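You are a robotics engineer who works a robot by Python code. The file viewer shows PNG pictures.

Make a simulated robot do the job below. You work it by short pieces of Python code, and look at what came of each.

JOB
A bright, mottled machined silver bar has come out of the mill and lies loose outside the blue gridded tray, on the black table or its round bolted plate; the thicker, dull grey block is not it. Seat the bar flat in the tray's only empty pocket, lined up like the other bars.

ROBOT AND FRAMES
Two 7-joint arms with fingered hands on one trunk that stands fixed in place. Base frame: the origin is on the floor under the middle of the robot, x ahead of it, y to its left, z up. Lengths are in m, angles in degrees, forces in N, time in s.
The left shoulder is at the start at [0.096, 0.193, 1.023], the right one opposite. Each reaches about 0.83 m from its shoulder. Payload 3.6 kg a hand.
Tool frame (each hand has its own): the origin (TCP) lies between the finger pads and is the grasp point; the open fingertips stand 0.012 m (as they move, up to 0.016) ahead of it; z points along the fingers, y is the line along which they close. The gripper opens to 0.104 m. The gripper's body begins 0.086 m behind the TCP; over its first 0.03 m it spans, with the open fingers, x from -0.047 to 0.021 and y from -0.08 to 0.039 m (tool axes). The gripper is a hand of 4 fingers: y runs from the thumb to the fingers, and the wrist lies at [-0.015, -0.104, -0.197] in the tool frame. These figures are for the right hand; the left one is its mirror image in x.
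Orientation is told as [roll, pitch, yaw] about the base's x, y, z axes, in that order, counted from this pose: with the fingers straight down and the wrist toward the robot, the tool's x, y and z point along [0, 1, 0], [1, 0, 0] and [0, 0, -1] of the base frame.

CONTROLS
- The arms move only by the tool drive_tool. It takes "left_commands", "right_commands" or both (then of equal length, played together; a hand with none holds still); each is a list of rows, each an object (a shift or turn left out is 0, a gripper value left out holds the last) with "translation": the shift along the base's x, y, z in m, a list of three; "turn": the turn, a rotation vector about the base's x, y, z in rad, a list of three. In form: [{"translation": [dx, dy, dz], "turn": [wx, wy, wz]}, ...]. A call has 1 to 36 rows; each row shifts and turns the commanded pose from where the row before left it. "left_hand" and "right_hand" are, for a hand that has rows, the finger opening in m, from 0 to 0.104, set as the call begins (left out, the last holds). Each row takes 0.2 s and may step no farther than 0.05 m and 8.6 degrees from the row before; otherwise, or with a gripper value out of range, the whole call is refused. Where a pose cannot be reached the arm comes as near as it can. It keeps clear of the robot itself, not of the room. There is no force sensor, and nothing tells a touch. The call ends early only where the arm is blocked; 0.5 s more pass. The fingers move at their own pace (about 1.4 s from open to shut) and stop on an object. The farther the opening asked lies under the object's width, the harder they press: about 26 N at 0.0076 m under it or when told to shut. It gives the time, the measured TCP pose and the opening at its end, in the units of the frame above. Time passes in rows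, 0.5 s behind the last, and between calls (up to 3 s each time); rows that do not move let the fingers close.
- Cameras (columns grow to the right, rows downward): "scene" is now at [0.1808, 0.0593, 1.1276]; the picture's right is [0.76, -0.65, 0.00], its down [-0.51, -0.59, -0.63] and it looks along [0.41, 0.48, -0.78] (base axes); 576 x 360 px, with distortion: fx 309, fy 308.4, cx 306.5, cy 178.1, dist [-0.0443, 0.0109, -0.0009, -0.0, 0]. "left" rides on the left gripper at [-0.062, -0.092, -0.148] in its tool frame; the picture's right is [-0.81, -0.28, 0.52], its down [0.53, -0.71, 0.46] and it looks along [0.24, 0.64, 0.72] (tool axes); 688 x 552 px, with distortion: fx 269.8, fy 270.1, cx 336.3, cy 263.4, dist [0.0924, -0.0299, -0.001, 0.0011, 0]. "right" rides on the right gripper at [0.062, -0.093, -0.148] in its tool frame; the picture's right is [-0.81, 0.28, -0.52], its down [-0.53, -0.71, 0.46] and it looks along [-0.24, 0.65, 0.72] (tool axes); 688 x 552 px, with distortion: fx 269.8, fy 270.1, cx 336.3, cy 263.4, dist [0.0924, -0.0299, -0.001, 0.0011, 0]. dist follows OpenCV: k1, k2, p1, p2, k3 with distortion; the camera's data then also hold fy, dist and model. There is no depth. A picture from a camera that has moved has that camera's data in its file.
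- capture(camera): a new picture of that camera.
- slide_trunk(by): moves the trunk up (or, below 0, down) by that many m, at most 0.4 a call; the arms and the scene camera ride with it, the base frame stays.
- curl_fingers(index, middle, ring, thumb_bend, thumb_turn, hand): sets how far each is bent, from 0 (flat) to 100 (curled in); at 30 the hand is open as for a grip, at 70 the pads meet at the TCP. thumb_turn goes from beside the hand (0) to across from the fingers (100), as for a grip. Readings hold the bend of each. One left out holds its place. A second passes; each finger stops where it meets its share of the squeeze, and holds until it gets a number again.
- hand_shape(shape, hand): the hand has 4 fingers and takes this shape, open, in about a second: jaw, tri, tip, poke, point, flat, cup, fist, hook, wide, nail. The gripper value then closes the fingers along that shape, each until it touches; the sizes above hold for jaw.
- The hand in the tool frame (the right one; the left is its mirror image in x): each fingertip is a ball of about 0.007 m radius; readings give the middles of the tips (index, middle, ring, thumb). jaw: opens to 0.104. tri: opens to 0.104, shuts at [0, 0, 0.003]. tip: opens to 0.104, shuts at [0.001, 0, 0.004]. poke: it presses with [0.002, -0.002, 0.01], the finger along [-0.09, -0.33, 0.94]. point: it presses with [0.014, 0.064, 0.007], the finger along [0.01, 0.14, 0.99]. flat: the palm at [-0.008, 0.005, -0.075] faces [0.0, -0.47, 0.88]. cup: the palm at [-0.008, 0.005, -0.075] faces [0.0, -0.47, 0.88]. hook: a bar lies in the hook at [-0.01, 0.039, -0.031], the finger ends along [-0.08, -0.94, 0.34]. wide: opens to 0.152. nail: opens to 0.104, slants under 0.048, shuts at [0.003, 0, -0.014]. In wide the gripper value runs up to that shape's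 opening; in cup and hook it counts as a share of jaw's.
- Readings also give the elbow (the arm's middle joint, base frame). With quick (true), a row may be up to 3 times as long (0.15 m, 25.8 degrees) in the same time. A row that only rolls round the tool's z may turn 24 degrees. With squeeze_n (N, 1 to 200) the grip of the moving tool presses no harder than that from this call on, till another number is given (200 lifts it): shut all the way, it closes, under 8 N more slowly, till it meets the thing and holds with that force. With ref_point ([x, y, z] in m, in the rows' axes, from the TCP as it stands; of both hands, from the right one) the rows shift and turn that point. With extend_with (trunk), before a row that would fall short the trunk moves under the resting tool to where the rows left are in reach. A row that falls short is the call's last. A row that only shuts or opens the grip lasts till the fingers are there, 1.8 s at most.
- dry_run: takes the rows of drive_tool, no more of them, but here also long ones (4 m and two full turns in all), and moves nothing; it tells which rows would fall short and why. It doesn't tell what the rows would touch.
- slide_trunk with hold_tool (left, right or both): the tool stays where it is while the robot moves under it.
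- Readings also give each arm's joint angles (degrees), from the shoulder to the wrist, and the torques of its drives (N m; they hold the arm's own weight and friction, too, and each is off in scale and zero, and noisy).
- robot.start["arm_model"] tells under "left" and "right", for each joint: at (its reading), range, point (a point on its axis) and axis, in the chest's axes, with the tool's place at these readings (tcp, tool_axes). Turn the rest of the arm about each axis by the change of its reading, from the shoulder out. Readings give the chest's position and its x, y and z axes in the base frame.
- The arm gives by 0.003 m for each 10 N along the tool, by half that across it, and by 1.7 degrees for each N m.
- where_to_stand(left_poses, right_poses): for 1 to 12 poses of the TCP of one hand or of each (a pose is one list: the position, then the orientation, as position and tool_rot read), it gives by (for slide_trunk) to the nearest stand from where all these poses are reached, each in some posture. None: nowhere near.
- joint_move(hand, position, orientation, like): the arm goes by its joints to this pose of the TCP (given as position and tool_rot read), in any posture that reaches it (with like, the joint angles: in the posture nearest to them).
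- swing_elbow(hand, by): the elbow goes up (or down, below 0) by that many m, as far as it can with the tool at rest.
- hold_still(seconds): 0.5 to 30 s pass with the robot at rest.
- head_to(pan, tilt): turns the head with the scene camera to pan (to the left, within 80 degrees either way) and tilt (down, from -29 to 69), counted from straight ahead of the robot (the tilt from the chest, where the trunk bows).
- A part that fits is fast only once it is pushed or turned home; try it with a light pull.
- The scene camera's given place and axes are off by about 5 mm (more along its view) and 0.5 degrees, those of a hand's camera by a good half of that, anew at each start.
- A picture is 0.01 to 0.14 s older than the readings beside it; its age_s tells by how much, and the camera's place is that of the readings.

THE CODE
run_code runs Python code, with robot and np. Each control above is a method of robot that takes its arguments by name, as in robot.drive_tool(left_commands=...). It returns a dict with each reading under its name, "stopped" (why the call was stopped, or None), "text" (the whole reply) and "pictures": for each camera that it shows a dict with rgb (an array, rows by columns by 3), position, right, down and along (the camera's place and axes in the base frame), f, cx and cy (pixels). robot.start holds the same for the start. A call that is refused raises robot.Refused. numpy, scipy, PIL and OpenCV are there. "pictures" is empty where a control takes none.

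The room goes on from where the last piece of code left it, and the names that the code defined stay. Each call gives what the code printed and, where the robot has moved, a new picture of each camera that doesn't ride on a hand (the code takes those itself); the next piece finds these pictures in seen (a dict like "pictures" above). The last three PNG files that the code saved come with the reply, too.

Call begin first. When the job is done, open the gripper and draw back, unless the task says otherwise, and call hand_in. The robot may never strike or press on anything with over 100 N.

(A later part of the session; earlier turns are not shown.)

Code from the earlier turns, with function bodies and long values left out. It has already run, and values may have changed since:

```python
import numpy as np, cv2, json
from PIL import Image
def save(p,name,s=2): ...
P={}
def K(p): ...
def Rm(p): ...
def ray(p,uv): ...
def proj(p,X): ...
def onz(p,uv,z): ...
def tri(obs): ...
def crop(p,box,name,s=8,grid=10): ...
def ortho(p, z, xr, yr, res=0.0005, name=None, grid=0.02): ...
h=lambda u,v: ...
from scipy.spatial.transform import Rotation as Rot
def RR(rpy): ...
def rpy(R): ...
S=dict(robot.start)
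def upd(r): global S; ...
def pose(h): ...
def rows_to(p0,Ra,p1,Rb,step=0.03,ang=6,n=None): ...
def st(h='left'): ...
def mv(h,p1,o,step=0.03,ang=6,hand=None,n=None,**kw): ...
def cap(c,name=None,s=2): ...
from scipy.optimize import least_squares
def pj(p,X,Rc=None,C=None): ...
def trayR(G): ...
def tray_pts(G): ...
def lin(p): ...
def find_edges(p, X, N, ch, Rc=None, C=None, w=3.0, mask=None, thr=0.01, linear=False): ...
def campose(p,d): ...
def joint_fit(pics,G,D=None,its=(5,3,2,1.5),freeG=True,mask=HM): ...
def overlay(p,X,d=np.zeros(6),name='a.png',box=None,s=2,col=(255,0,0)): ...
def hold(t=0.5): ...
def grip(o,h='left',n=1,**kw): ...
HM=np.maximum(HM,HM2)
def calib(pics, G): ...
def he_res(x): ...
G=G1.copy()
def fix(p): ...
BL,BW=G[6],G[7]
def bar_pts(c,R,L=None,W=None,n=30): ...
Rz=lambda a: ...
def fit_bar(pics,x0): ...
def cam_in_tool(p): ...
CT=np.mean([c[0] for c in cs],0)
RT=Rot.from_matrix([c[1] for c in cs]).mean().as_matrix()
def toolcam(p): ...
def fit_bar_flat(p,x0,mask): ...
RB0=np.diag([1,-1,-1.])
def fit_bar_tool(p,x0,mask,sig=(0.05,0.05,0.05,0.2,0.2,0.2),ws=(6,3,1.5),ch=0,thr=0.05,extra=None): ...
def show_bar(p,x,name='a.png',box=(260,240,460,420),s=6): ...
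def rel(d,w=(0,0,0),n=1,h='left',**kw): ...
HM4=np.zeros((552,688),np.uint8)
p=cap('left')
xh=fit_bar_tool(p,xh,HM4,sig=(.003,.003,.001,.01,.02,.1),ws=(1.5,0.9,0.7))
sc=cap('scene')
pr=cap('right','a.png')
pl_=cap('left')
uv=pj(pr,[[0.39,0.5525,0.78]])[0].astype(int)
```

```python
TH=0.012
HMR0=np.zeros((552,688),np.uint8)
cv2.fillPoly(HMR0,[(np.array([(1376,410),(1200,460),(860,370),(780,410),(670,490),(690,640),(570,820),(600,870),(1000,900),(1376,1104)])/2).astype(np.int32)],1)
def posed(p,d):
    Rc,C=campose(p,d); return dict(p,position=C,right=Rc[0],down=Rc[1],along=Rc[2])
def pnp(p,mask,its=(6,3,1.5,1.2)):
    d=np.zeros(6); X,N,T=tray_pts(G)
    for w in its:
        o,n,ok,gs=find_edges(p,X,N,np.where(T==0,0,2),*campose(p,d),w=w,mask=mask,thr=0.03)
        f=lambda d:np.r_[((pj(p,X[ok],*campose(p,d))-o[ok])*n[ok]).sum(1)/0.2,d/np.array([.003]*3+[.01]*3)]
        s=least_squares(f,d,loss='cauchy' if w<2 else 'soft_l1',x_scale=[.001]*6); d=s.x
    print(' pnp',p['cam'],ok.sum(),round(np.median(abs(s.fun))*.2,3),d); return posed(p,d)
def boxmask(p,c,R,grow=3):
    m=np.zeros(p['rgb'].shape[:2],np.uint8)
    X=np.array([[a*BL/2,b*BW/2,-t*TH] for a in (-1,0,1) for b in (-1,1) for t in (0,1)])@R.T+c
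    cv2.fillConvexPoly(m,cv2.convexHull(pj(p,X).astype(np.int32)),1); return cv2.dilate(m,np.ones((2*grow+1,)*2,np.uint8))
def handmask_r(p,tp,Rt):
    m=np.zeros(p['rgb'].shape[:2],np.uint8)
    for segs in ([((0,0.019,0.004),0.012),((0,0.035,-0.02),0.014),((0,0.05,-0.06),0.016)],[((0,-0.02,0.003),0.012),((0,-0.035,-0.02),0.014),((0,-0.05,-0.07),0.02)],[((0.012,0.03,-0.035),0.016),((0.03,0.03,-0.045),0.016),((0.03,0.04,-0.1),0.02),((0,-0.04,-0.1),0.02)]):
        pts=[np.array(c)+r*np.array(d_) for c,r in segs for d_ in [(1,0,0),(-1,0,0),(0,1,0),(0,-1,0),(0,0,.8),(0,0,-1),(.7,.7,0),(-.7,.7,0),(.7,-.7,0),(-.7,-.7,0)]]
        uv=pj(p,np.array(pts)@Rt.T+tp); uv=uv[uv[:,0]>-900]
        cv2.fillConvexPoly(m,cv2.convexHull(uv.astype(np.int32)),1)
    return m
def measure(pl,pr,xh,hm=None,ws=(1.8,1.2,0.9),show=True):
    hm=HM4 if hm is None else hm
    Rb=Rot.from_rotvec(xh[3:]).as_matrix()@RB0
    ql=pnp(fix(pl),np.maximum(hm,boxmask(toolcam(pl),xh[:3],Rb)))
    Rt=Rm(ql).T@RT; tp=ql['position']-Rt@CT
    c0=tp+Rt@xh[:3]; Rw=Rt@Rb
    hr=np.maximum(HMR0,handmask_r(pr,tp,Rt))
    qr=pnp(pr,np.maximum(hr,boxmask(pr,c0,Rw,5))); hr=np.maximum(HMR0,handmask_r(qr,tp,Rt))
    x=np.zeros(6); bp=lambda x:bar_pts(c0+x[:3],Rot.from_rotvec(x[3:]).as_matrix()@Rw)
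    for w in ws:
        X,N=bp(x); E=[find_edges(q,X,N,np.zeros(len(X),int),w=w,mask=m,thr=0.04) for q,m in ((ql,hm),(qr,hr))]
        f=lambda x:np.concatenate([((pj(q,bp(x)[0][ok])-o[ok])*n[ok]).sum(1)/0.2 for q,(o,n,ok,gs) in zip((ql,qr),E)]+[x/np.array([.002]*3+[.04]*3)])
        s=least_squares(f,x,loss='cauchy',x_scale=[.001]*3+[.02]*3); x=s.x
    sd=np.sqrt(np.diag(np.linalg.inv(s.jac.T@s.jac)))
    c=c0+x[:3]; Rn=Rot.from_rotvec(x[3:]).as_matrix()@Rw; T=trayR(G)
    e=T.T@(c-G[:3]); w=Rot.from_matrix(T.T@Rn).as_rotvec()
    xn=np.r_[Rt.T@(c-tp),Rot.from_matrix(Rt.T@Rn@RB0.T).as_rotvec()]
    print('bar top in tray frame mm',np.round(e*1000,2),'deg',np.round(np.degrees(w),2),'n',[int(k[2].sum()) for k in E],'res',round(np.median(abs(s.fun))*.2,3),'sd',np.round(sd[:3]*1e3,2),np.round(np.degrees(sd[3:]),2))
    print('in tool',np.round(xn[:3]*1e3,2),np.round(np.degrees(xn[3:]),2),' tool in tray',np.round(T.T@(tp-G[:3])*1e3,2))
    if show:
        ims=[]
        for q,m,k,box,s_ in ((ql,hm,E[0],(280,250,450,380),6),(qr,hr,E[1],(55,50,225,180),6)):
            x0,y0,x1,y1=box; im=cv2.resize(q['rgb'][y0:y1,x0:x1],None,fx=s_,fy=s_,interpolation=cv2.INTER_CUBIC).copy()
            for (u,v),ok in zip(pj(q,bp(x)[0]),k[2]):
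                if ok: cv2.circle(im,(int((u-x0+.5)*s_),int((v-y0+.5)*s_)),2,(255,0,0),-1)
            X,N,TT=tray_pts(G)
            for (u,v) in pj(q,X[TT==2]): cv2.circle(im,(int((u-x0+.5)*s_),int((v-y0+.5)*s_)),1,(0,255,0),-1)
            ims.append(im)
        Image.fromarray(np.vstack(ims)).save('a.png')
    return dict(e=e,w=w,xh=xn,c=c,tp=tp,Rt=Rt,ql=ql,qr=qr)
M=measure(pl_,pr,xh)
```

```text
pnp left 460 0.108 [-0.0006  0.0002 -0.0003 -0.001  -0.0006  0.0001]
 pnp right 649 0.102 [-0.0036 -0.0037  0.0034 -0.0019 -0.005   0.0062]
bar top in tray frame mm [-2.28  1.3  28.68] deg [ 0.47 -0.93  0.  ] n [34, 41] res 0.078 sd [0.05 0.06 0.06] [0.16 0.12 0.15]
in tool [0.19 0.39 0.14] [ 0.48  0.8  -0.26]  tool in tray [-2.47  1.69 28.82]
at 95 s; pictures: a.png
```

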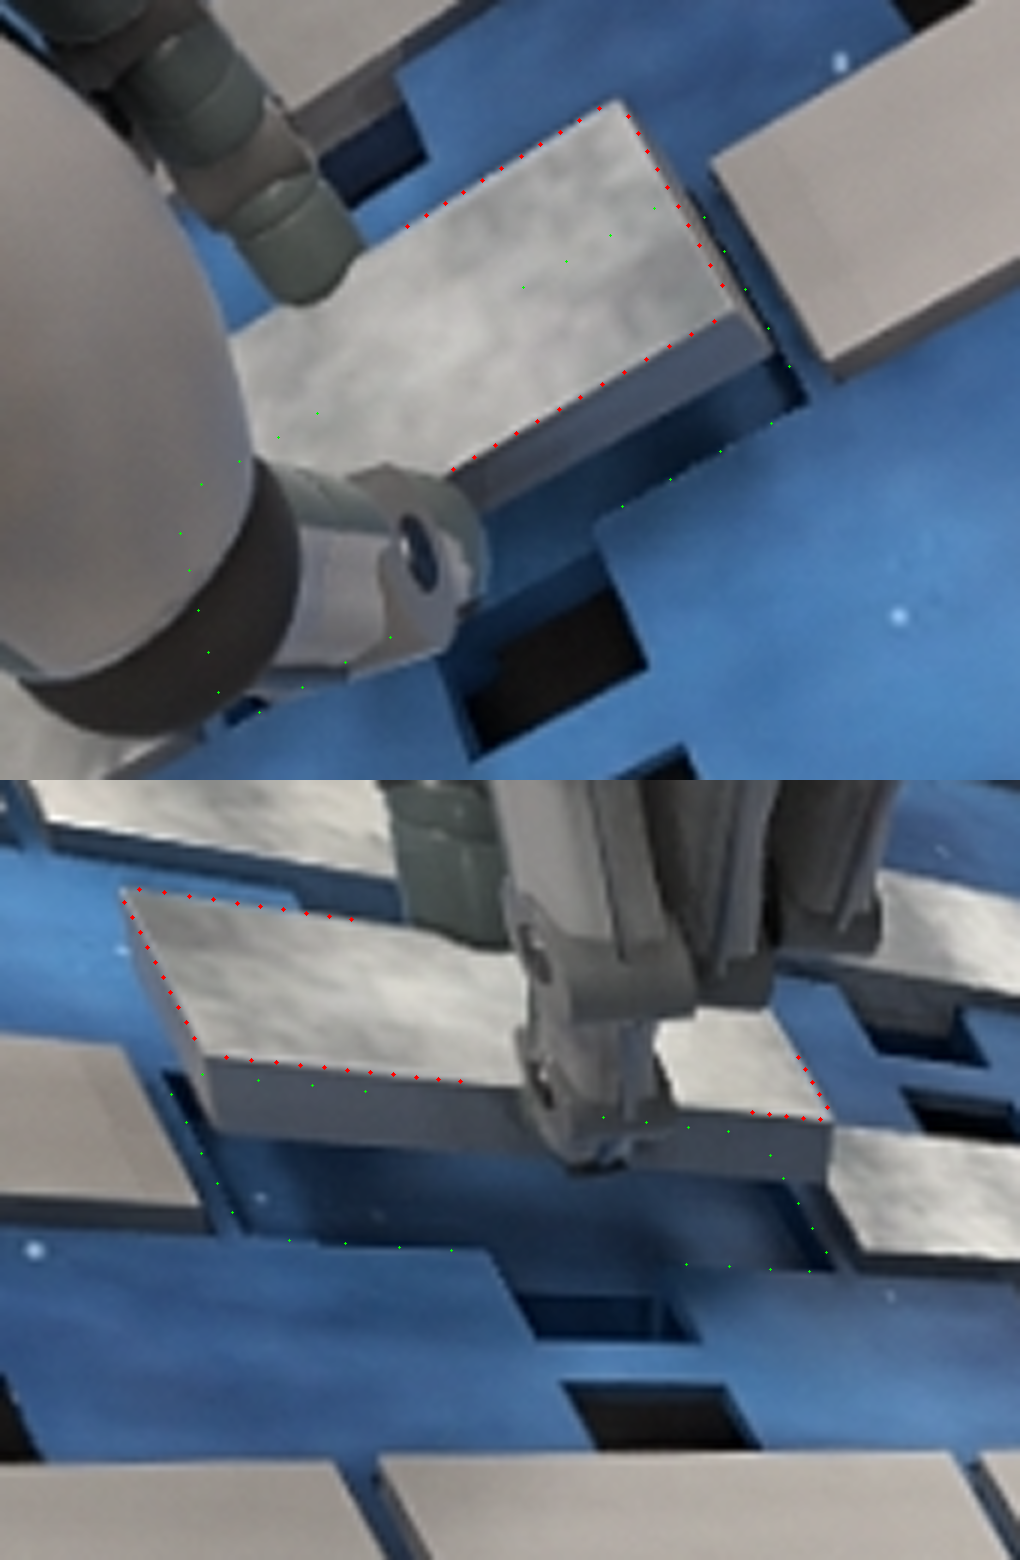

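```python
def look(**kw):
    global M
    hold(0.6); a=cap('left'); b=cap('right'); M=measure(a,b,M['xh'],**kw); print('tq',S['left_joint torques'],S['left_opening']); return M
def servo(ztop,rot=True,n=4,gain=1.0):
    T=trayR(G); d=T@np.array([-M['e'][0]*gain,-M['e'][1]*gain,ztop-M['e'][2]]); w=-T@M['w'] if rot else np.zeros(3)
    rel(d,w,n=n)
servo(0.020); look(); servo(0.0145); look();
```

```text
left [0.3907, 0.5529, 0.7819] [-0.8, -0.5, -67.3] open 0.0244 q [-36.7, 90.2, 63.5, 63.7, 131.9, -86.0, -97.9] elbow [0.1255, 0.5047, 1.0198] t 96.0
 pnp left 433 0.17 [-0.0014  0.0009 -0.0014  0.0011 -0.0005  0.0013]
 pnp right 641 0.102 [-0.0037 -0.0037  0.0034 -0.002  -0.0051  0.0062]
bar top in tray frame mm [ 0.95  0.31 19.19] deg [-0.11  0.03  0.06] n [34, 40] res 0.083 sd [0.04 0.06 0.07] [0.16 0.13 0.14]
in tool [0.14 0.4  0.18] [ 0.39  0.77 -0.29]  tool in tray [ 0.81  0.71 19.37]
tq [5.59, 5.15, 7.85, 1.06, 0.6, -0.26, 0.1] 0.0244
left [0.3924, 0.5532, 0.7777] [-0.8, -0.5, -67.3] open 0.0244 q [-37.2, 90.2, 62.8, 63.8, 132.5, -85.1, -98.5] elbow [0.1255, 0.5047, 1.0198] t 97.8
 pnp left 417 0.175 [-0.0008 -0.      0.      0.0019 -0.0017  0.0006]
 pnp right 631 0.102 [-0.0037 -0.0037  0.0034 -0.002  -0.005   0.0063]
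bar top in tray frame mm [ 0.39 -0.15 13.66] deg [-0.12  0.06  0.03] n [34, 39] res 0.086 sd [0.05 0.06 0.06] [0.17 0.14 0.14]
in tool [0.15 0.41 0.23] [ 0.39  0.73 -0.27]  tool in tray [ 0.24  0.26 13.89]
tq [5.28, 5.8, 7.56, 0.76, 0.56, -0.27, 0.16] 0.0244
at 98 s; pictures: scene, a.png
```

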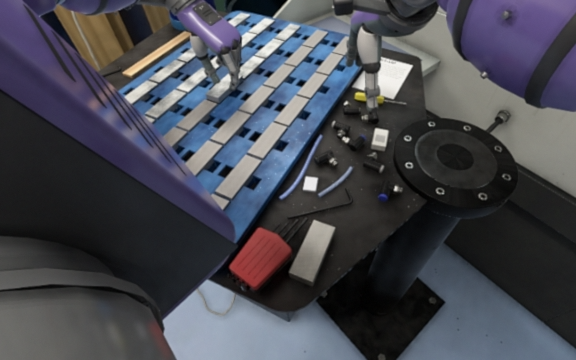

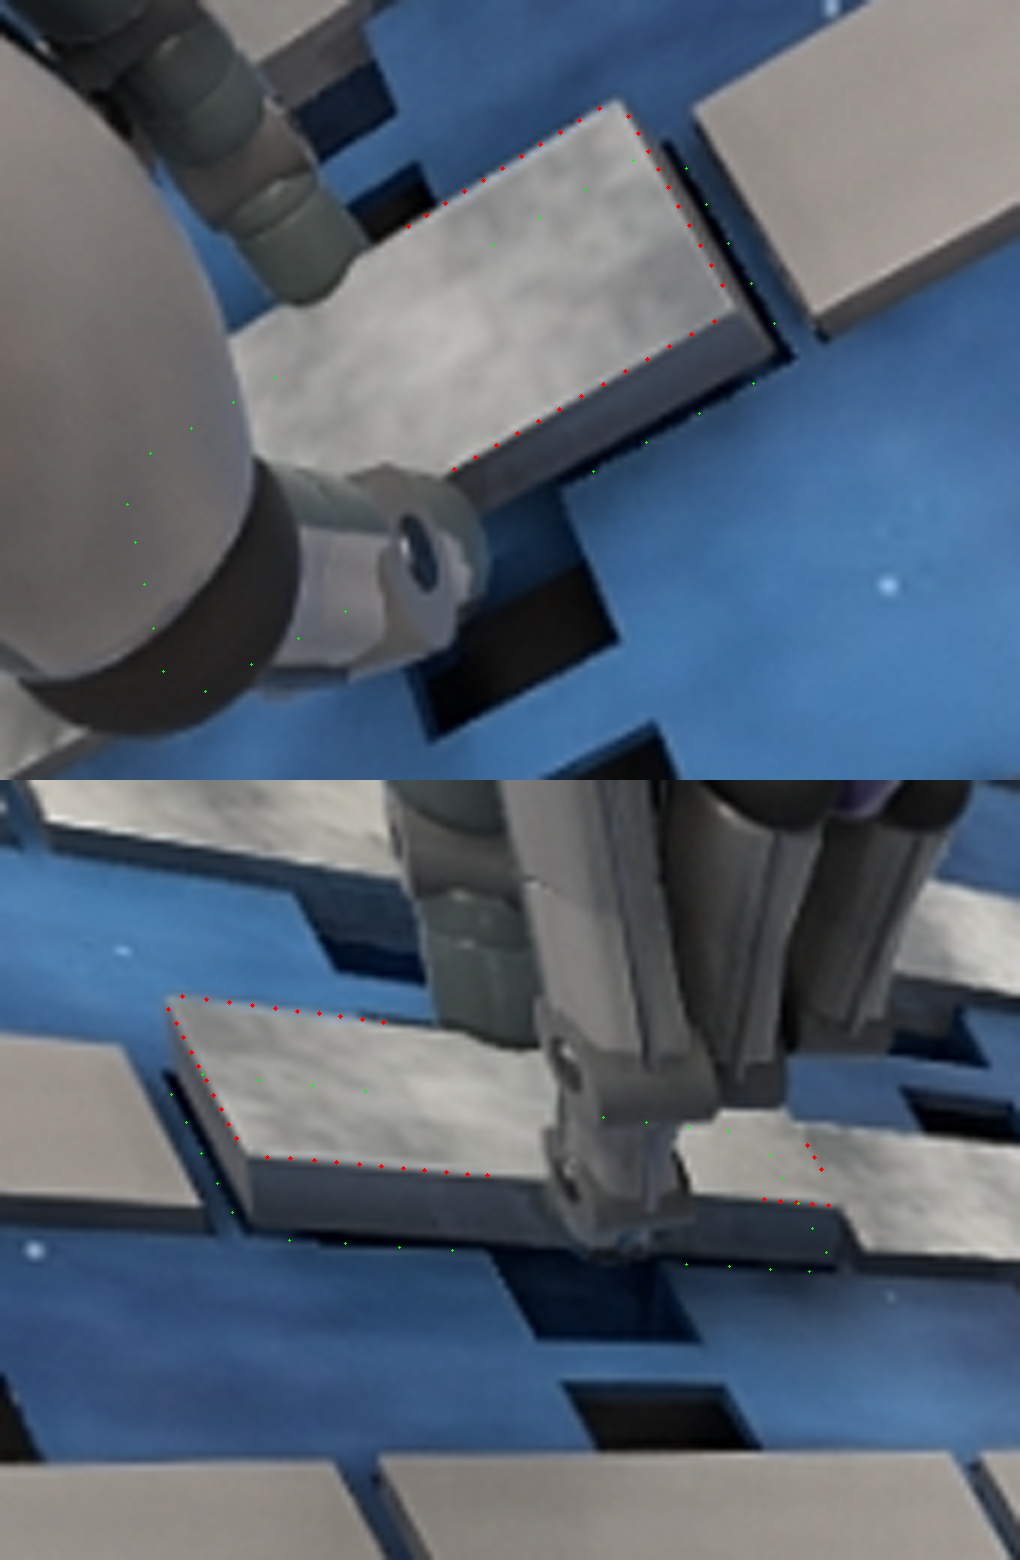

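```python
servo(0.0105,rot=False); look()
if abs(M['w']).max()<np.radians(0.8) and M['e'][2]<0.0113:
    servo(0.0072,rot=False,gain=0.7); look()
```

```text
left [0.3907, 0.5504, 0.774] [-0.8, -0.5, -67.3] open 0.0244 q [-37.4, 90.1, 62.5, 64.1, 132.7, -84.6, -98.6] elbow [0.1229, 0.505, 1.0169] t 99.3
 pnp left 409 0.18 [-0.0014  0.0001 -0.0009 -0.0012 -0.0016  0.0007]
 pnp right 629 0.101 [-0.0037 -0.0037  0.0034 -0.002  -0.0051  0.0062]
bar top in tray frame mm [-0.47 -0.75 11.05] deg [-0.18  0.04 -0.03] n [34, 40] res 0.096 sd [0.05 0.06 0.06] [0.16 0.13 0.14]
in tool [0.17 0.46 0.25] [ 0.32  0.76 -0.22]  tool in tray [-0.63 -0.3  11.3 ]
tq [4.93, 5.64, 7.68, 0.62, 0.56, -0.31, 0.14] 0.0244
left [0.3912, 0.5533, 0.7691] [-0.8, -0.5, -67.3] open 0.0244 q [-37.8, 90.2, 61.9, 63.7, 133.2, -84.2, -99.4] elbow [0.1229, 0.505, 1.0169] t 101.1
 pnp left 405 0.163 [-0.0006  0.0007 -0.0003  0.0004  0.0002 -0.0014]
 pnp right 631 0.102 [-0.0037 -0.0037  0.0034 -0.0019 -0.0051  0.0062]
bar top in tray frame mm [-0.89  0.66  6.73] deg [-0.15  0.06  0.  ] n [34, 40] res 0.09 sd [0.06 0.06 0.07] [0.17 0.14 0.15]
in tool [0.19 0.44 0.24] [ 0.35  0.73 -0.23]  tool in tray [-1.07  1.1   6.97]
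tq [5.21, 6.37, 7.92, 0.53, 0.6, -0.3, 0.15] 0.0244
at 102 s; pictures: scene, a.png
```

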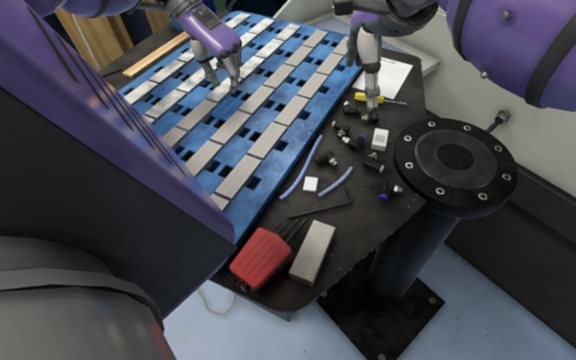

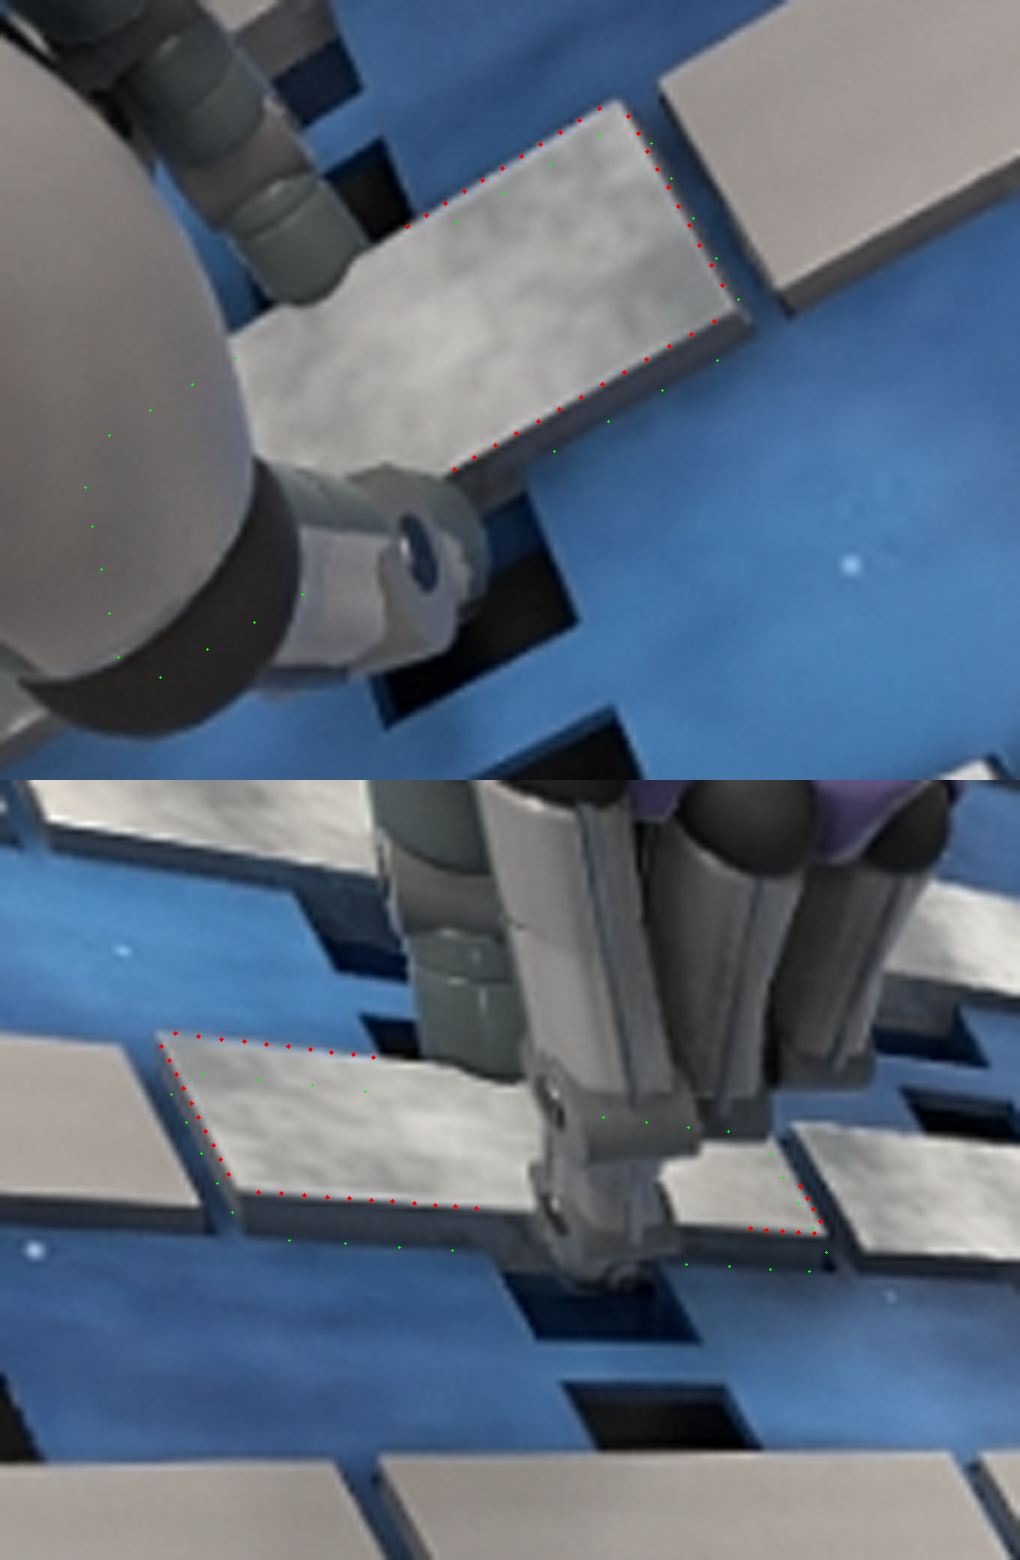

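```python
servo(0.0041,rot=False,gain=0.55); look();
```

```text
left [0.3907, 0.5516, 0.7675] [-0.8, -0.5, -67.3] open 0.0245 q [-38.1, 90.5, 61.5, 63.6, 133.7, -83.7, -99.7] elbow [0.1287, 0.5054, 1.0155] t 102.6
 pnp left 397 0.184 [-0.0015  0.0001 -0.0004  0.0014 -0.0019  0.0002]
 pnp right 623 0.101 [-0.0038 -0.0039  0.0035 -0.0018 -0.0053  0.0062]
bar top in tray frame mm [ 0.42 -0.07  4.52] deg [ 0.02 -0.1   0.13] n [34, 39] res 0.084 sd [0.05 0.07 0.07] [0.17 0.15 0.16]
in tool [ 0.15  0.42 -0.03] [ 0.54  0.89 -0.35]  tool in tray [0.27 0.35 4.5 ]
tq [4.96, 5.08, 7.29, 0.99, 0.44, -0.28, 0.11] 0.0245
at 103 s; pictures: scene, a.png
```

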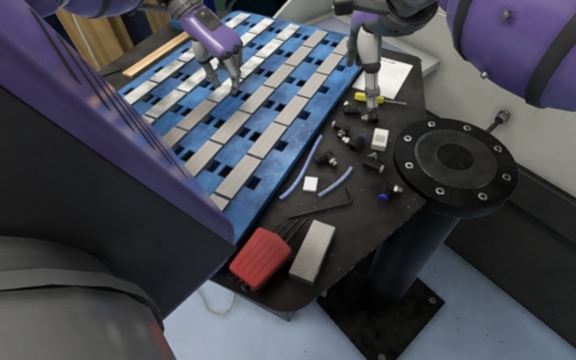

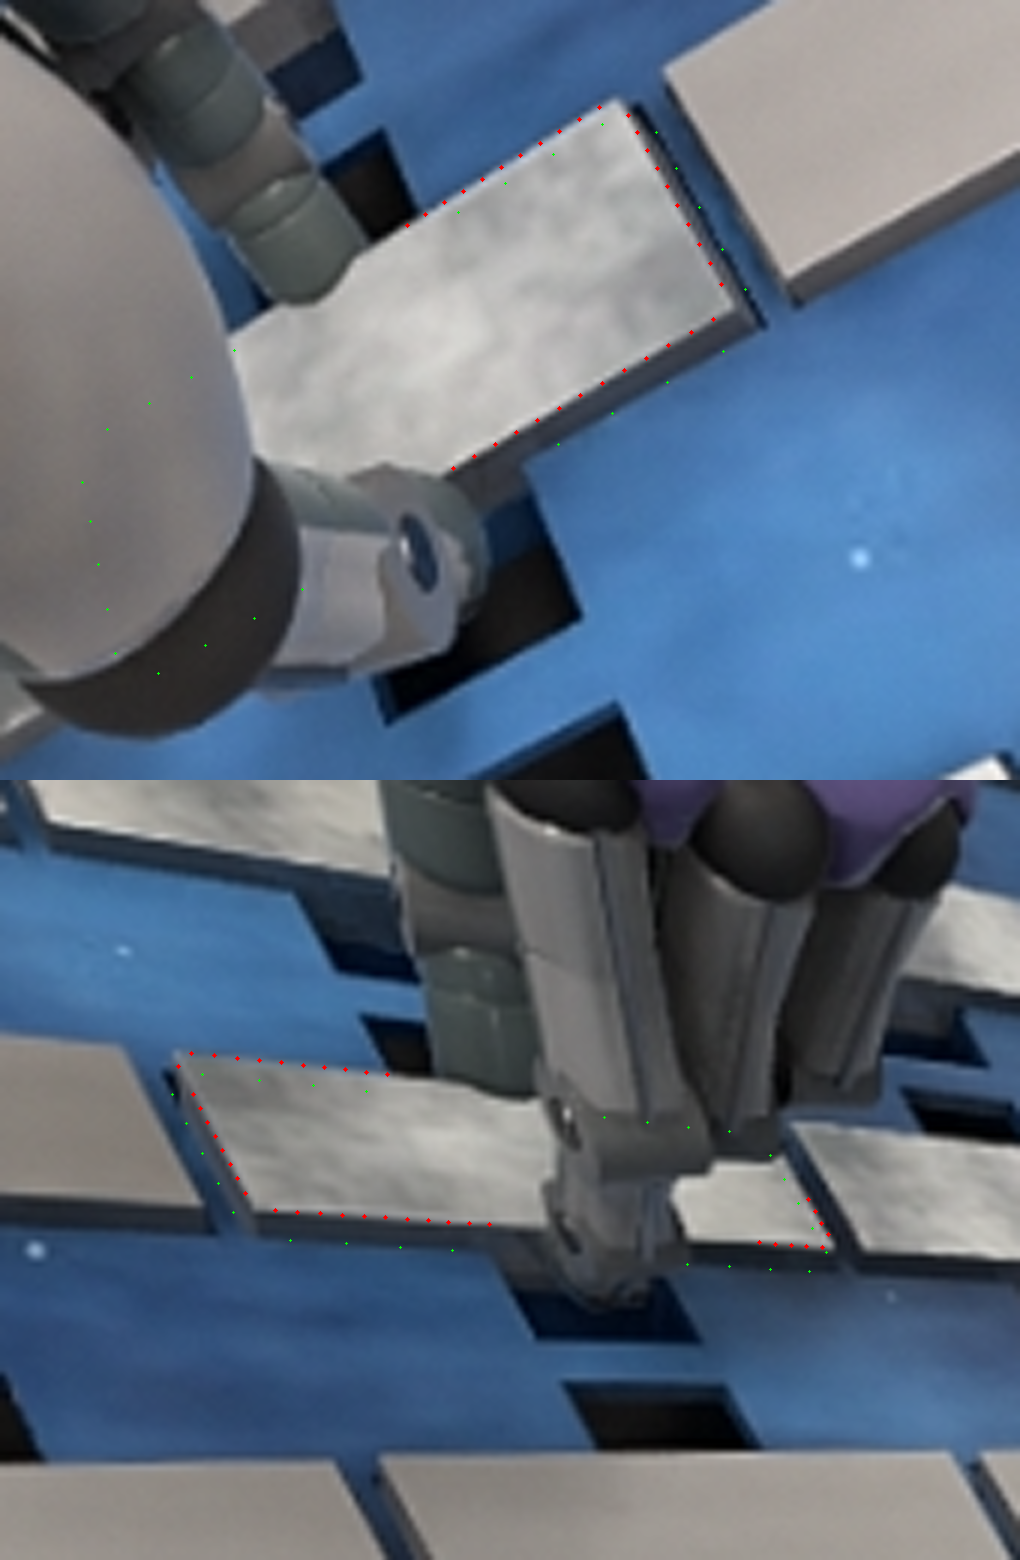

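```python
grip(0.034,n=4); look(ws=(1.2,0.9));
```

```text
open 0.0339 tip bend [56.0, 94.0, 95.0, 57.0, 100.0] tips [[0.0002, 0.0237, 0.0046], [0.0075, -0.0034, -0.0482], [0.0247, -0.0065, -0.0553], [0.0, -0.0252, 0.0026]]
 pnp left 397 0.194 [ 0.0002  0.0005 -0.0003 -0.0001 -0.0014 -0.0003]
 pnp right 626 0.102 [-0.0037 -0.0037  0.0034 -0.0019 -0.005   0.0062]
bar top in tray frame mm [ 0.4  -0.11  4.5 ] deg [ 0.03 -0.05  0.05] n [33, 37] res 0.091 sd [0.05 0.07 0.08] [0.17 0.15 0.17]
in tool [ 0.2   0.45 -0.92] [ 0.53  0.84 -0.29]  tool in tray [0.19 0.33 3.59]
tq [4.75, 5.38, 7.49, 0.15, 0.53, -0.26, 0.11] 0.0339
at 106 s; pictures: scene, a.png
```

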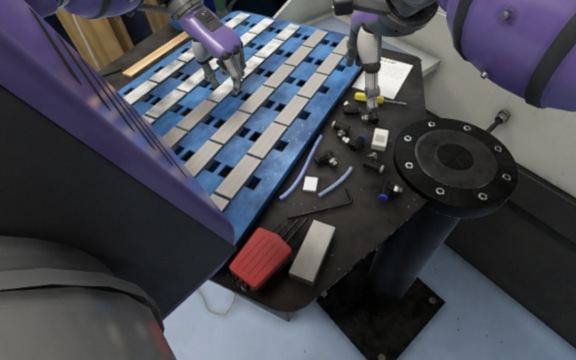

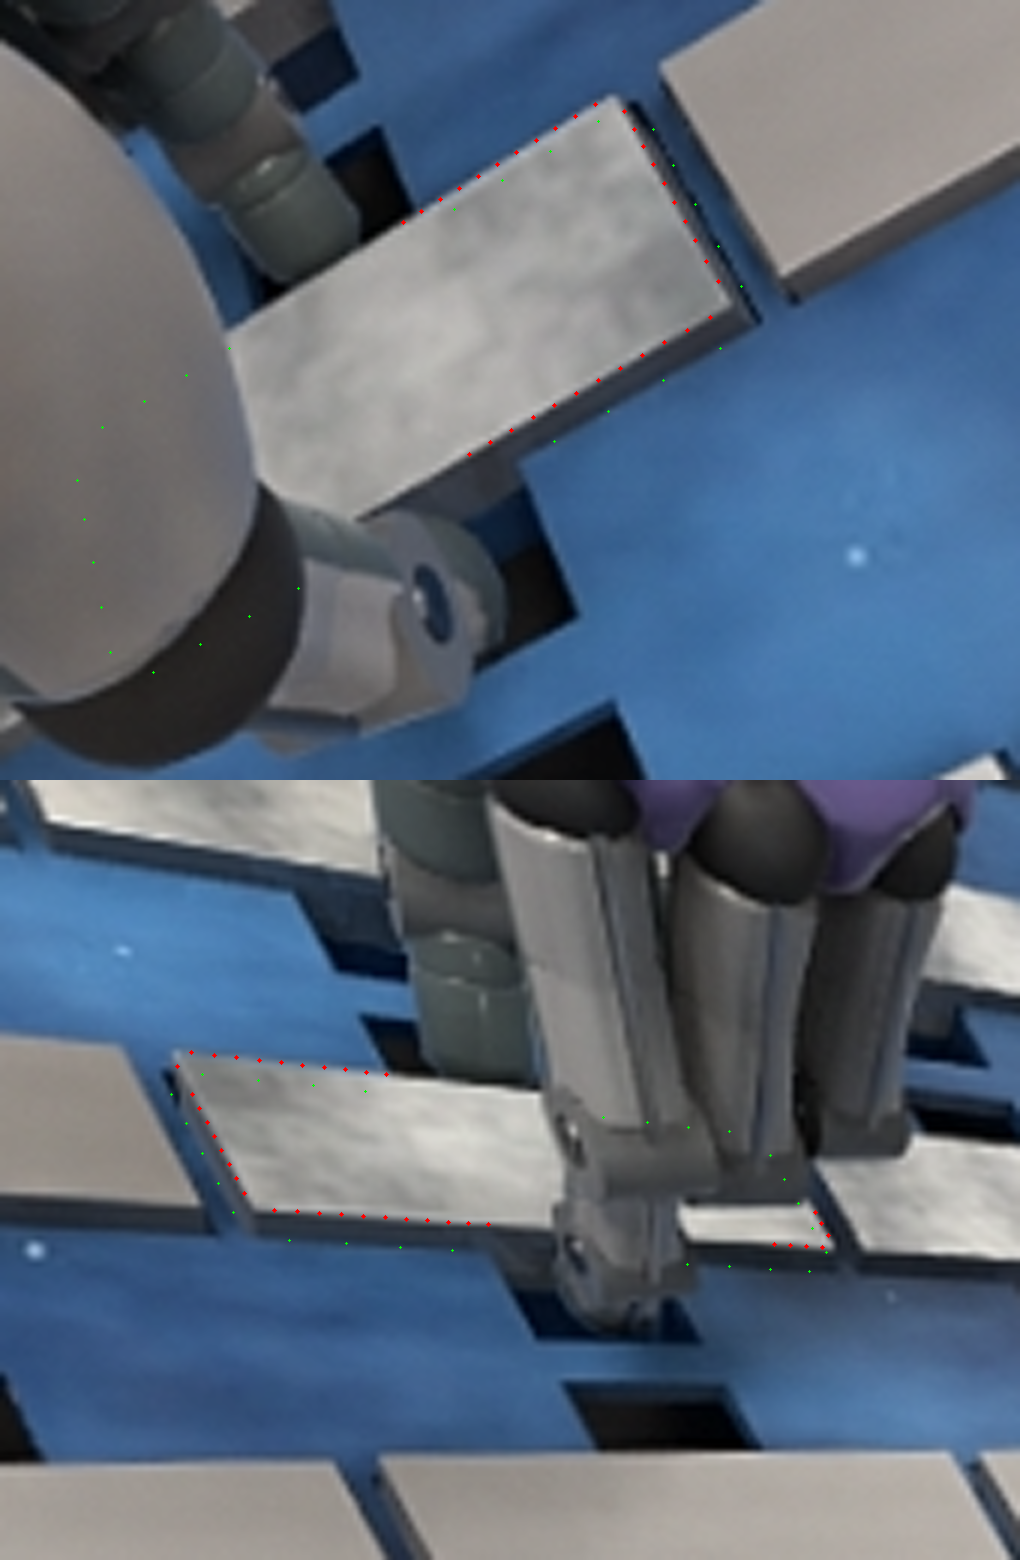

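```python
rel([0,0,0.02],n=8); rel([0,0,0.045],n=4)
mv('left',[0.45,0.56,0.87],[0,0,-35],step=0.02,ang=4)
upd(robot.hand_shape(shape='jaw',hand='left')); grip(0.104,n=2); hold(2)
a=cap('left'); b=cap('right')
ql=pnp(fix(a),HM); qr=pnp(b,np.maximum(HMR0,handmask_r(b,*pose('left'))))
T=trayR(G)
def fit_seated(i,j):
    c0=G[:3]+T@np.array([i*G[4],j*G[5],G[8]]); x=np.zeros(6); bp=lambda x:bar_pts(c0+T@x[:3],T@Rot.from_rotvec(x[3:]).as_matrix())
    for w in (1.8,1.2):
        X,N=bp(x); E=[find_edges(q,X,N,np.zeros(len(X),int),w=w,mask=m,thr=0.04) for q,m in ((ql,HM),(qr,HMR0))]
        f=lambda x:np.concatenate([((pj(q,bp(x)[0][ok])-o[ok])*n[ok]).sum(1)/0.2 for q,(o,n,ok,gs) in zip((ql,qr),E)]+[x/np.array([.003]*3+[.05]*3)])
        x=least_squares(f,x,loss='cauchy',x_scale=[.001]*3+[.02]*3).x
    print((i,j),'offset mm',np.round(x[:3]*1e3,2),'deg',np.round(np.degrees(x[3:]),2),[int(e[2].sum()) for e in E])
for ij in [(0,0),(-1,0),(0,-1),(1,-1)]: fit_seated(*ij)
save(a,'a.png'); crop(b,(0,30,330,260),'b.png',4,0)
```

```text
left [0.3916, 0.5514, 0.7865] [-0.8, -0.5, -67.3] open 0.0339 q [-35.2, 89.8, 63.3, 64.2, 131.1, -86.6, -97.0] elbow [0.1244, 0.5065, 1.0179] t 107.5
left [0.3884, 0.5524, 0.8314] [-0.8, -0.5, -67.3] open 0.0339 q [-29.4, 88.7, 67.6, 65.1, 126.3, -93.6, -91.5] elbow [0.1186, 0.5038, 1.0243] t 108.7
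left [0.4519, 0.5599, 0.8709] [0.3, 0.2, -35.1] open 0.0339 q [-24.0, 88.8, 70.1, 71.0, 116.7, -77.5, -56.6] elbow [0.1197, 0.5039, 1.0253] t 110.9
open 0.0988 jaw bend [30.0, 30.0, 30.0, 34.0, 97.0] tips [[-0.0062, 0.0584, 0.0031], [0.0113, 0.0593, 0.0033], [0.027, 0.059, 0.0002], [0.0, -0.0587, 0.0023]]
 pnp left 502 0.183 [-0.0011 -0.0015  0.0009  0.0006 -0.0004 -0.0001]
 pnp right 717 0.102 [-0.0037 -0.0037  0.0034 -0.002  -0.0051  0.0062]
(0, 0) offset mm [ 0.4  -0.03  0.07] deg [ 0.14 -0.02 -0.01] [80, 79]
(-1, 0) offset mm [ 0.02 -0.02  0.05] deg [-0.01  0.08 -0.12] [55, 43]
(0, -1) offset mm [-0.22  0.27  0.1 ] deg [ 0.02  0.13 -0.12] [80, 80]
(1, -1) offset mm [-0.19  0.13 -0.06] deg [-0.69 -0.06  0.3 ] [58, 80]
at 114 s; pictures: scene, a.png, b.png
```

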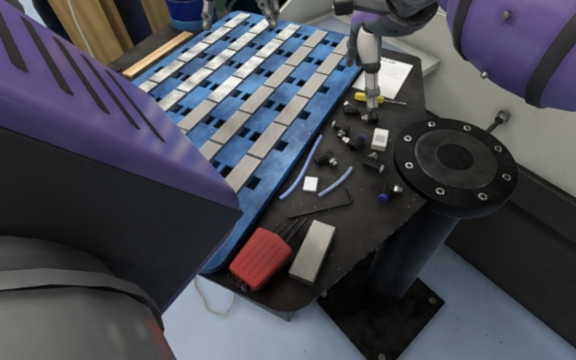

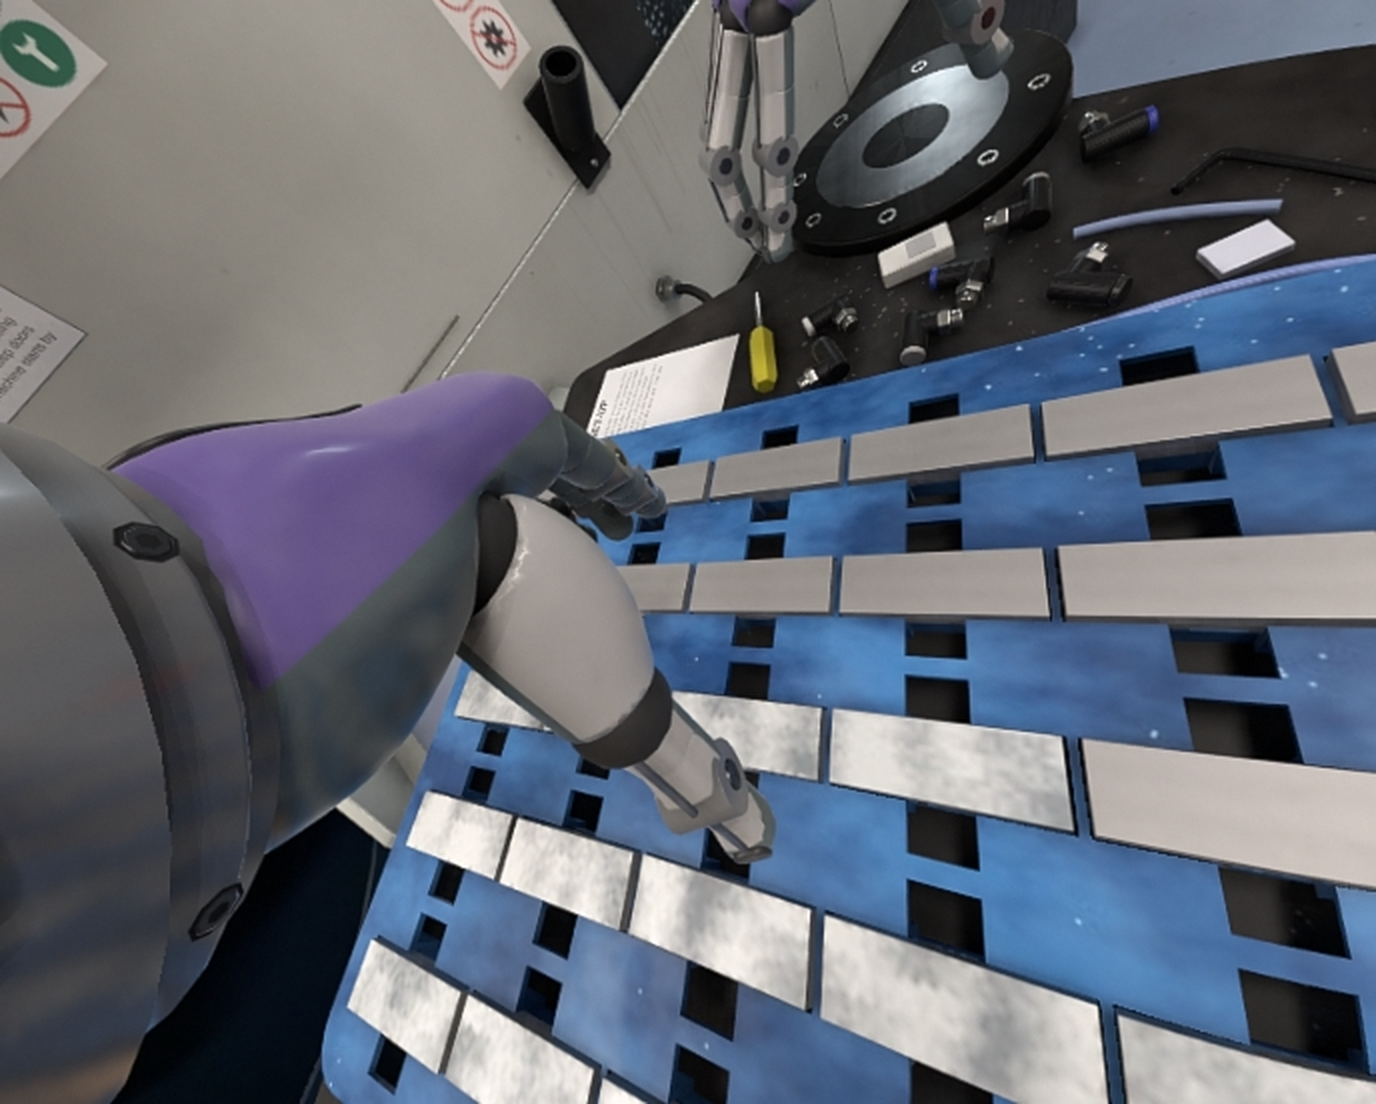

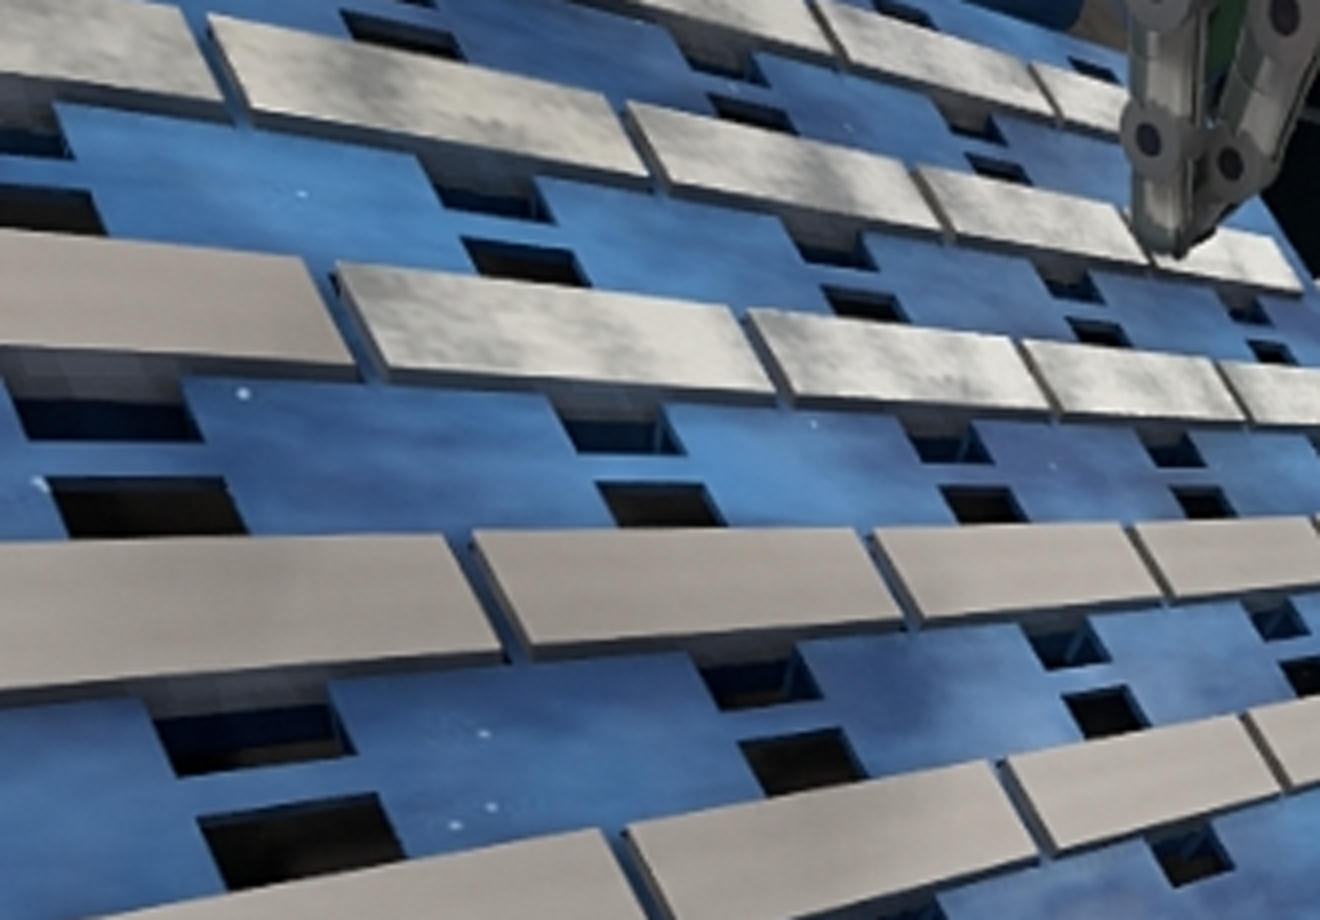

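```python
mv('right',[0.52,0.18,0.93],[0,0,35],step=0.025,ang=4)
mv('right',[0.53,0.0,0.99],[0,0,0],step=0.025,ang=4)
mv('left',[0.40,0.47,0.98],[0,0,0],step=0.02,ang=4); hold(3)
sc=cap('scene'); a=cap('left','b.png')
Image.fromarray(np.vstack([cv2.resize(q['rgb'],None,fx=2,fy=2,interpolation=cv2.INTER_CUBIC) for q in (P['scene'],sc)])).save('a.png')
st('left');st('right')
```

```text
right [0.5221, 0.1802, 0.9304] [0.1, -0.1, 35.1] open 0.1039 q [138.0, 2.3, -84.2, 88.1, -108.3, 73.7, -125.5] elbow [0.4019, -0.1764, 1.0883] t 116.3
right [0.529, -0.0003, 0.9882] [0.1, 0.1, 0.0] open 0.1039 q [146.2, 24.2, -82.4, 106.2, -105.1, 94.5, -99.7] elbow [0.3702, -0.2948, 1.1289] t 118.6
left [0.3999, 0.4703, 0.9792] [0.0, 0.0, 0.1] open 0.0988 q [-15.7, 77.4, 88.5, 112.1, 89.5, -89.6, 9.6] elbow [0.065, 0.5046, 1.0037] t 120.9
left [0.3999, 0.47, 0.9793] [0.0, 0.1, -0.1] open 0.0988 q [-15.7, 77.5, 88.5, 112.0, 89.6, -89.7, 9.5] elbow [0.0642, 0.506, 1.0031] t 123.9
right [0.5289, -0.0006, 0.9882] [0.0, 0.1, 0.1] open 0.1039 q [145.7, 24.3, -82.8, 106.4, -105.4, 94.2, -99.5] elbow [0.3704, -0.2972, 1.1287] t 123.9
at 124 s; pictures: scene, b.png, a.png
```

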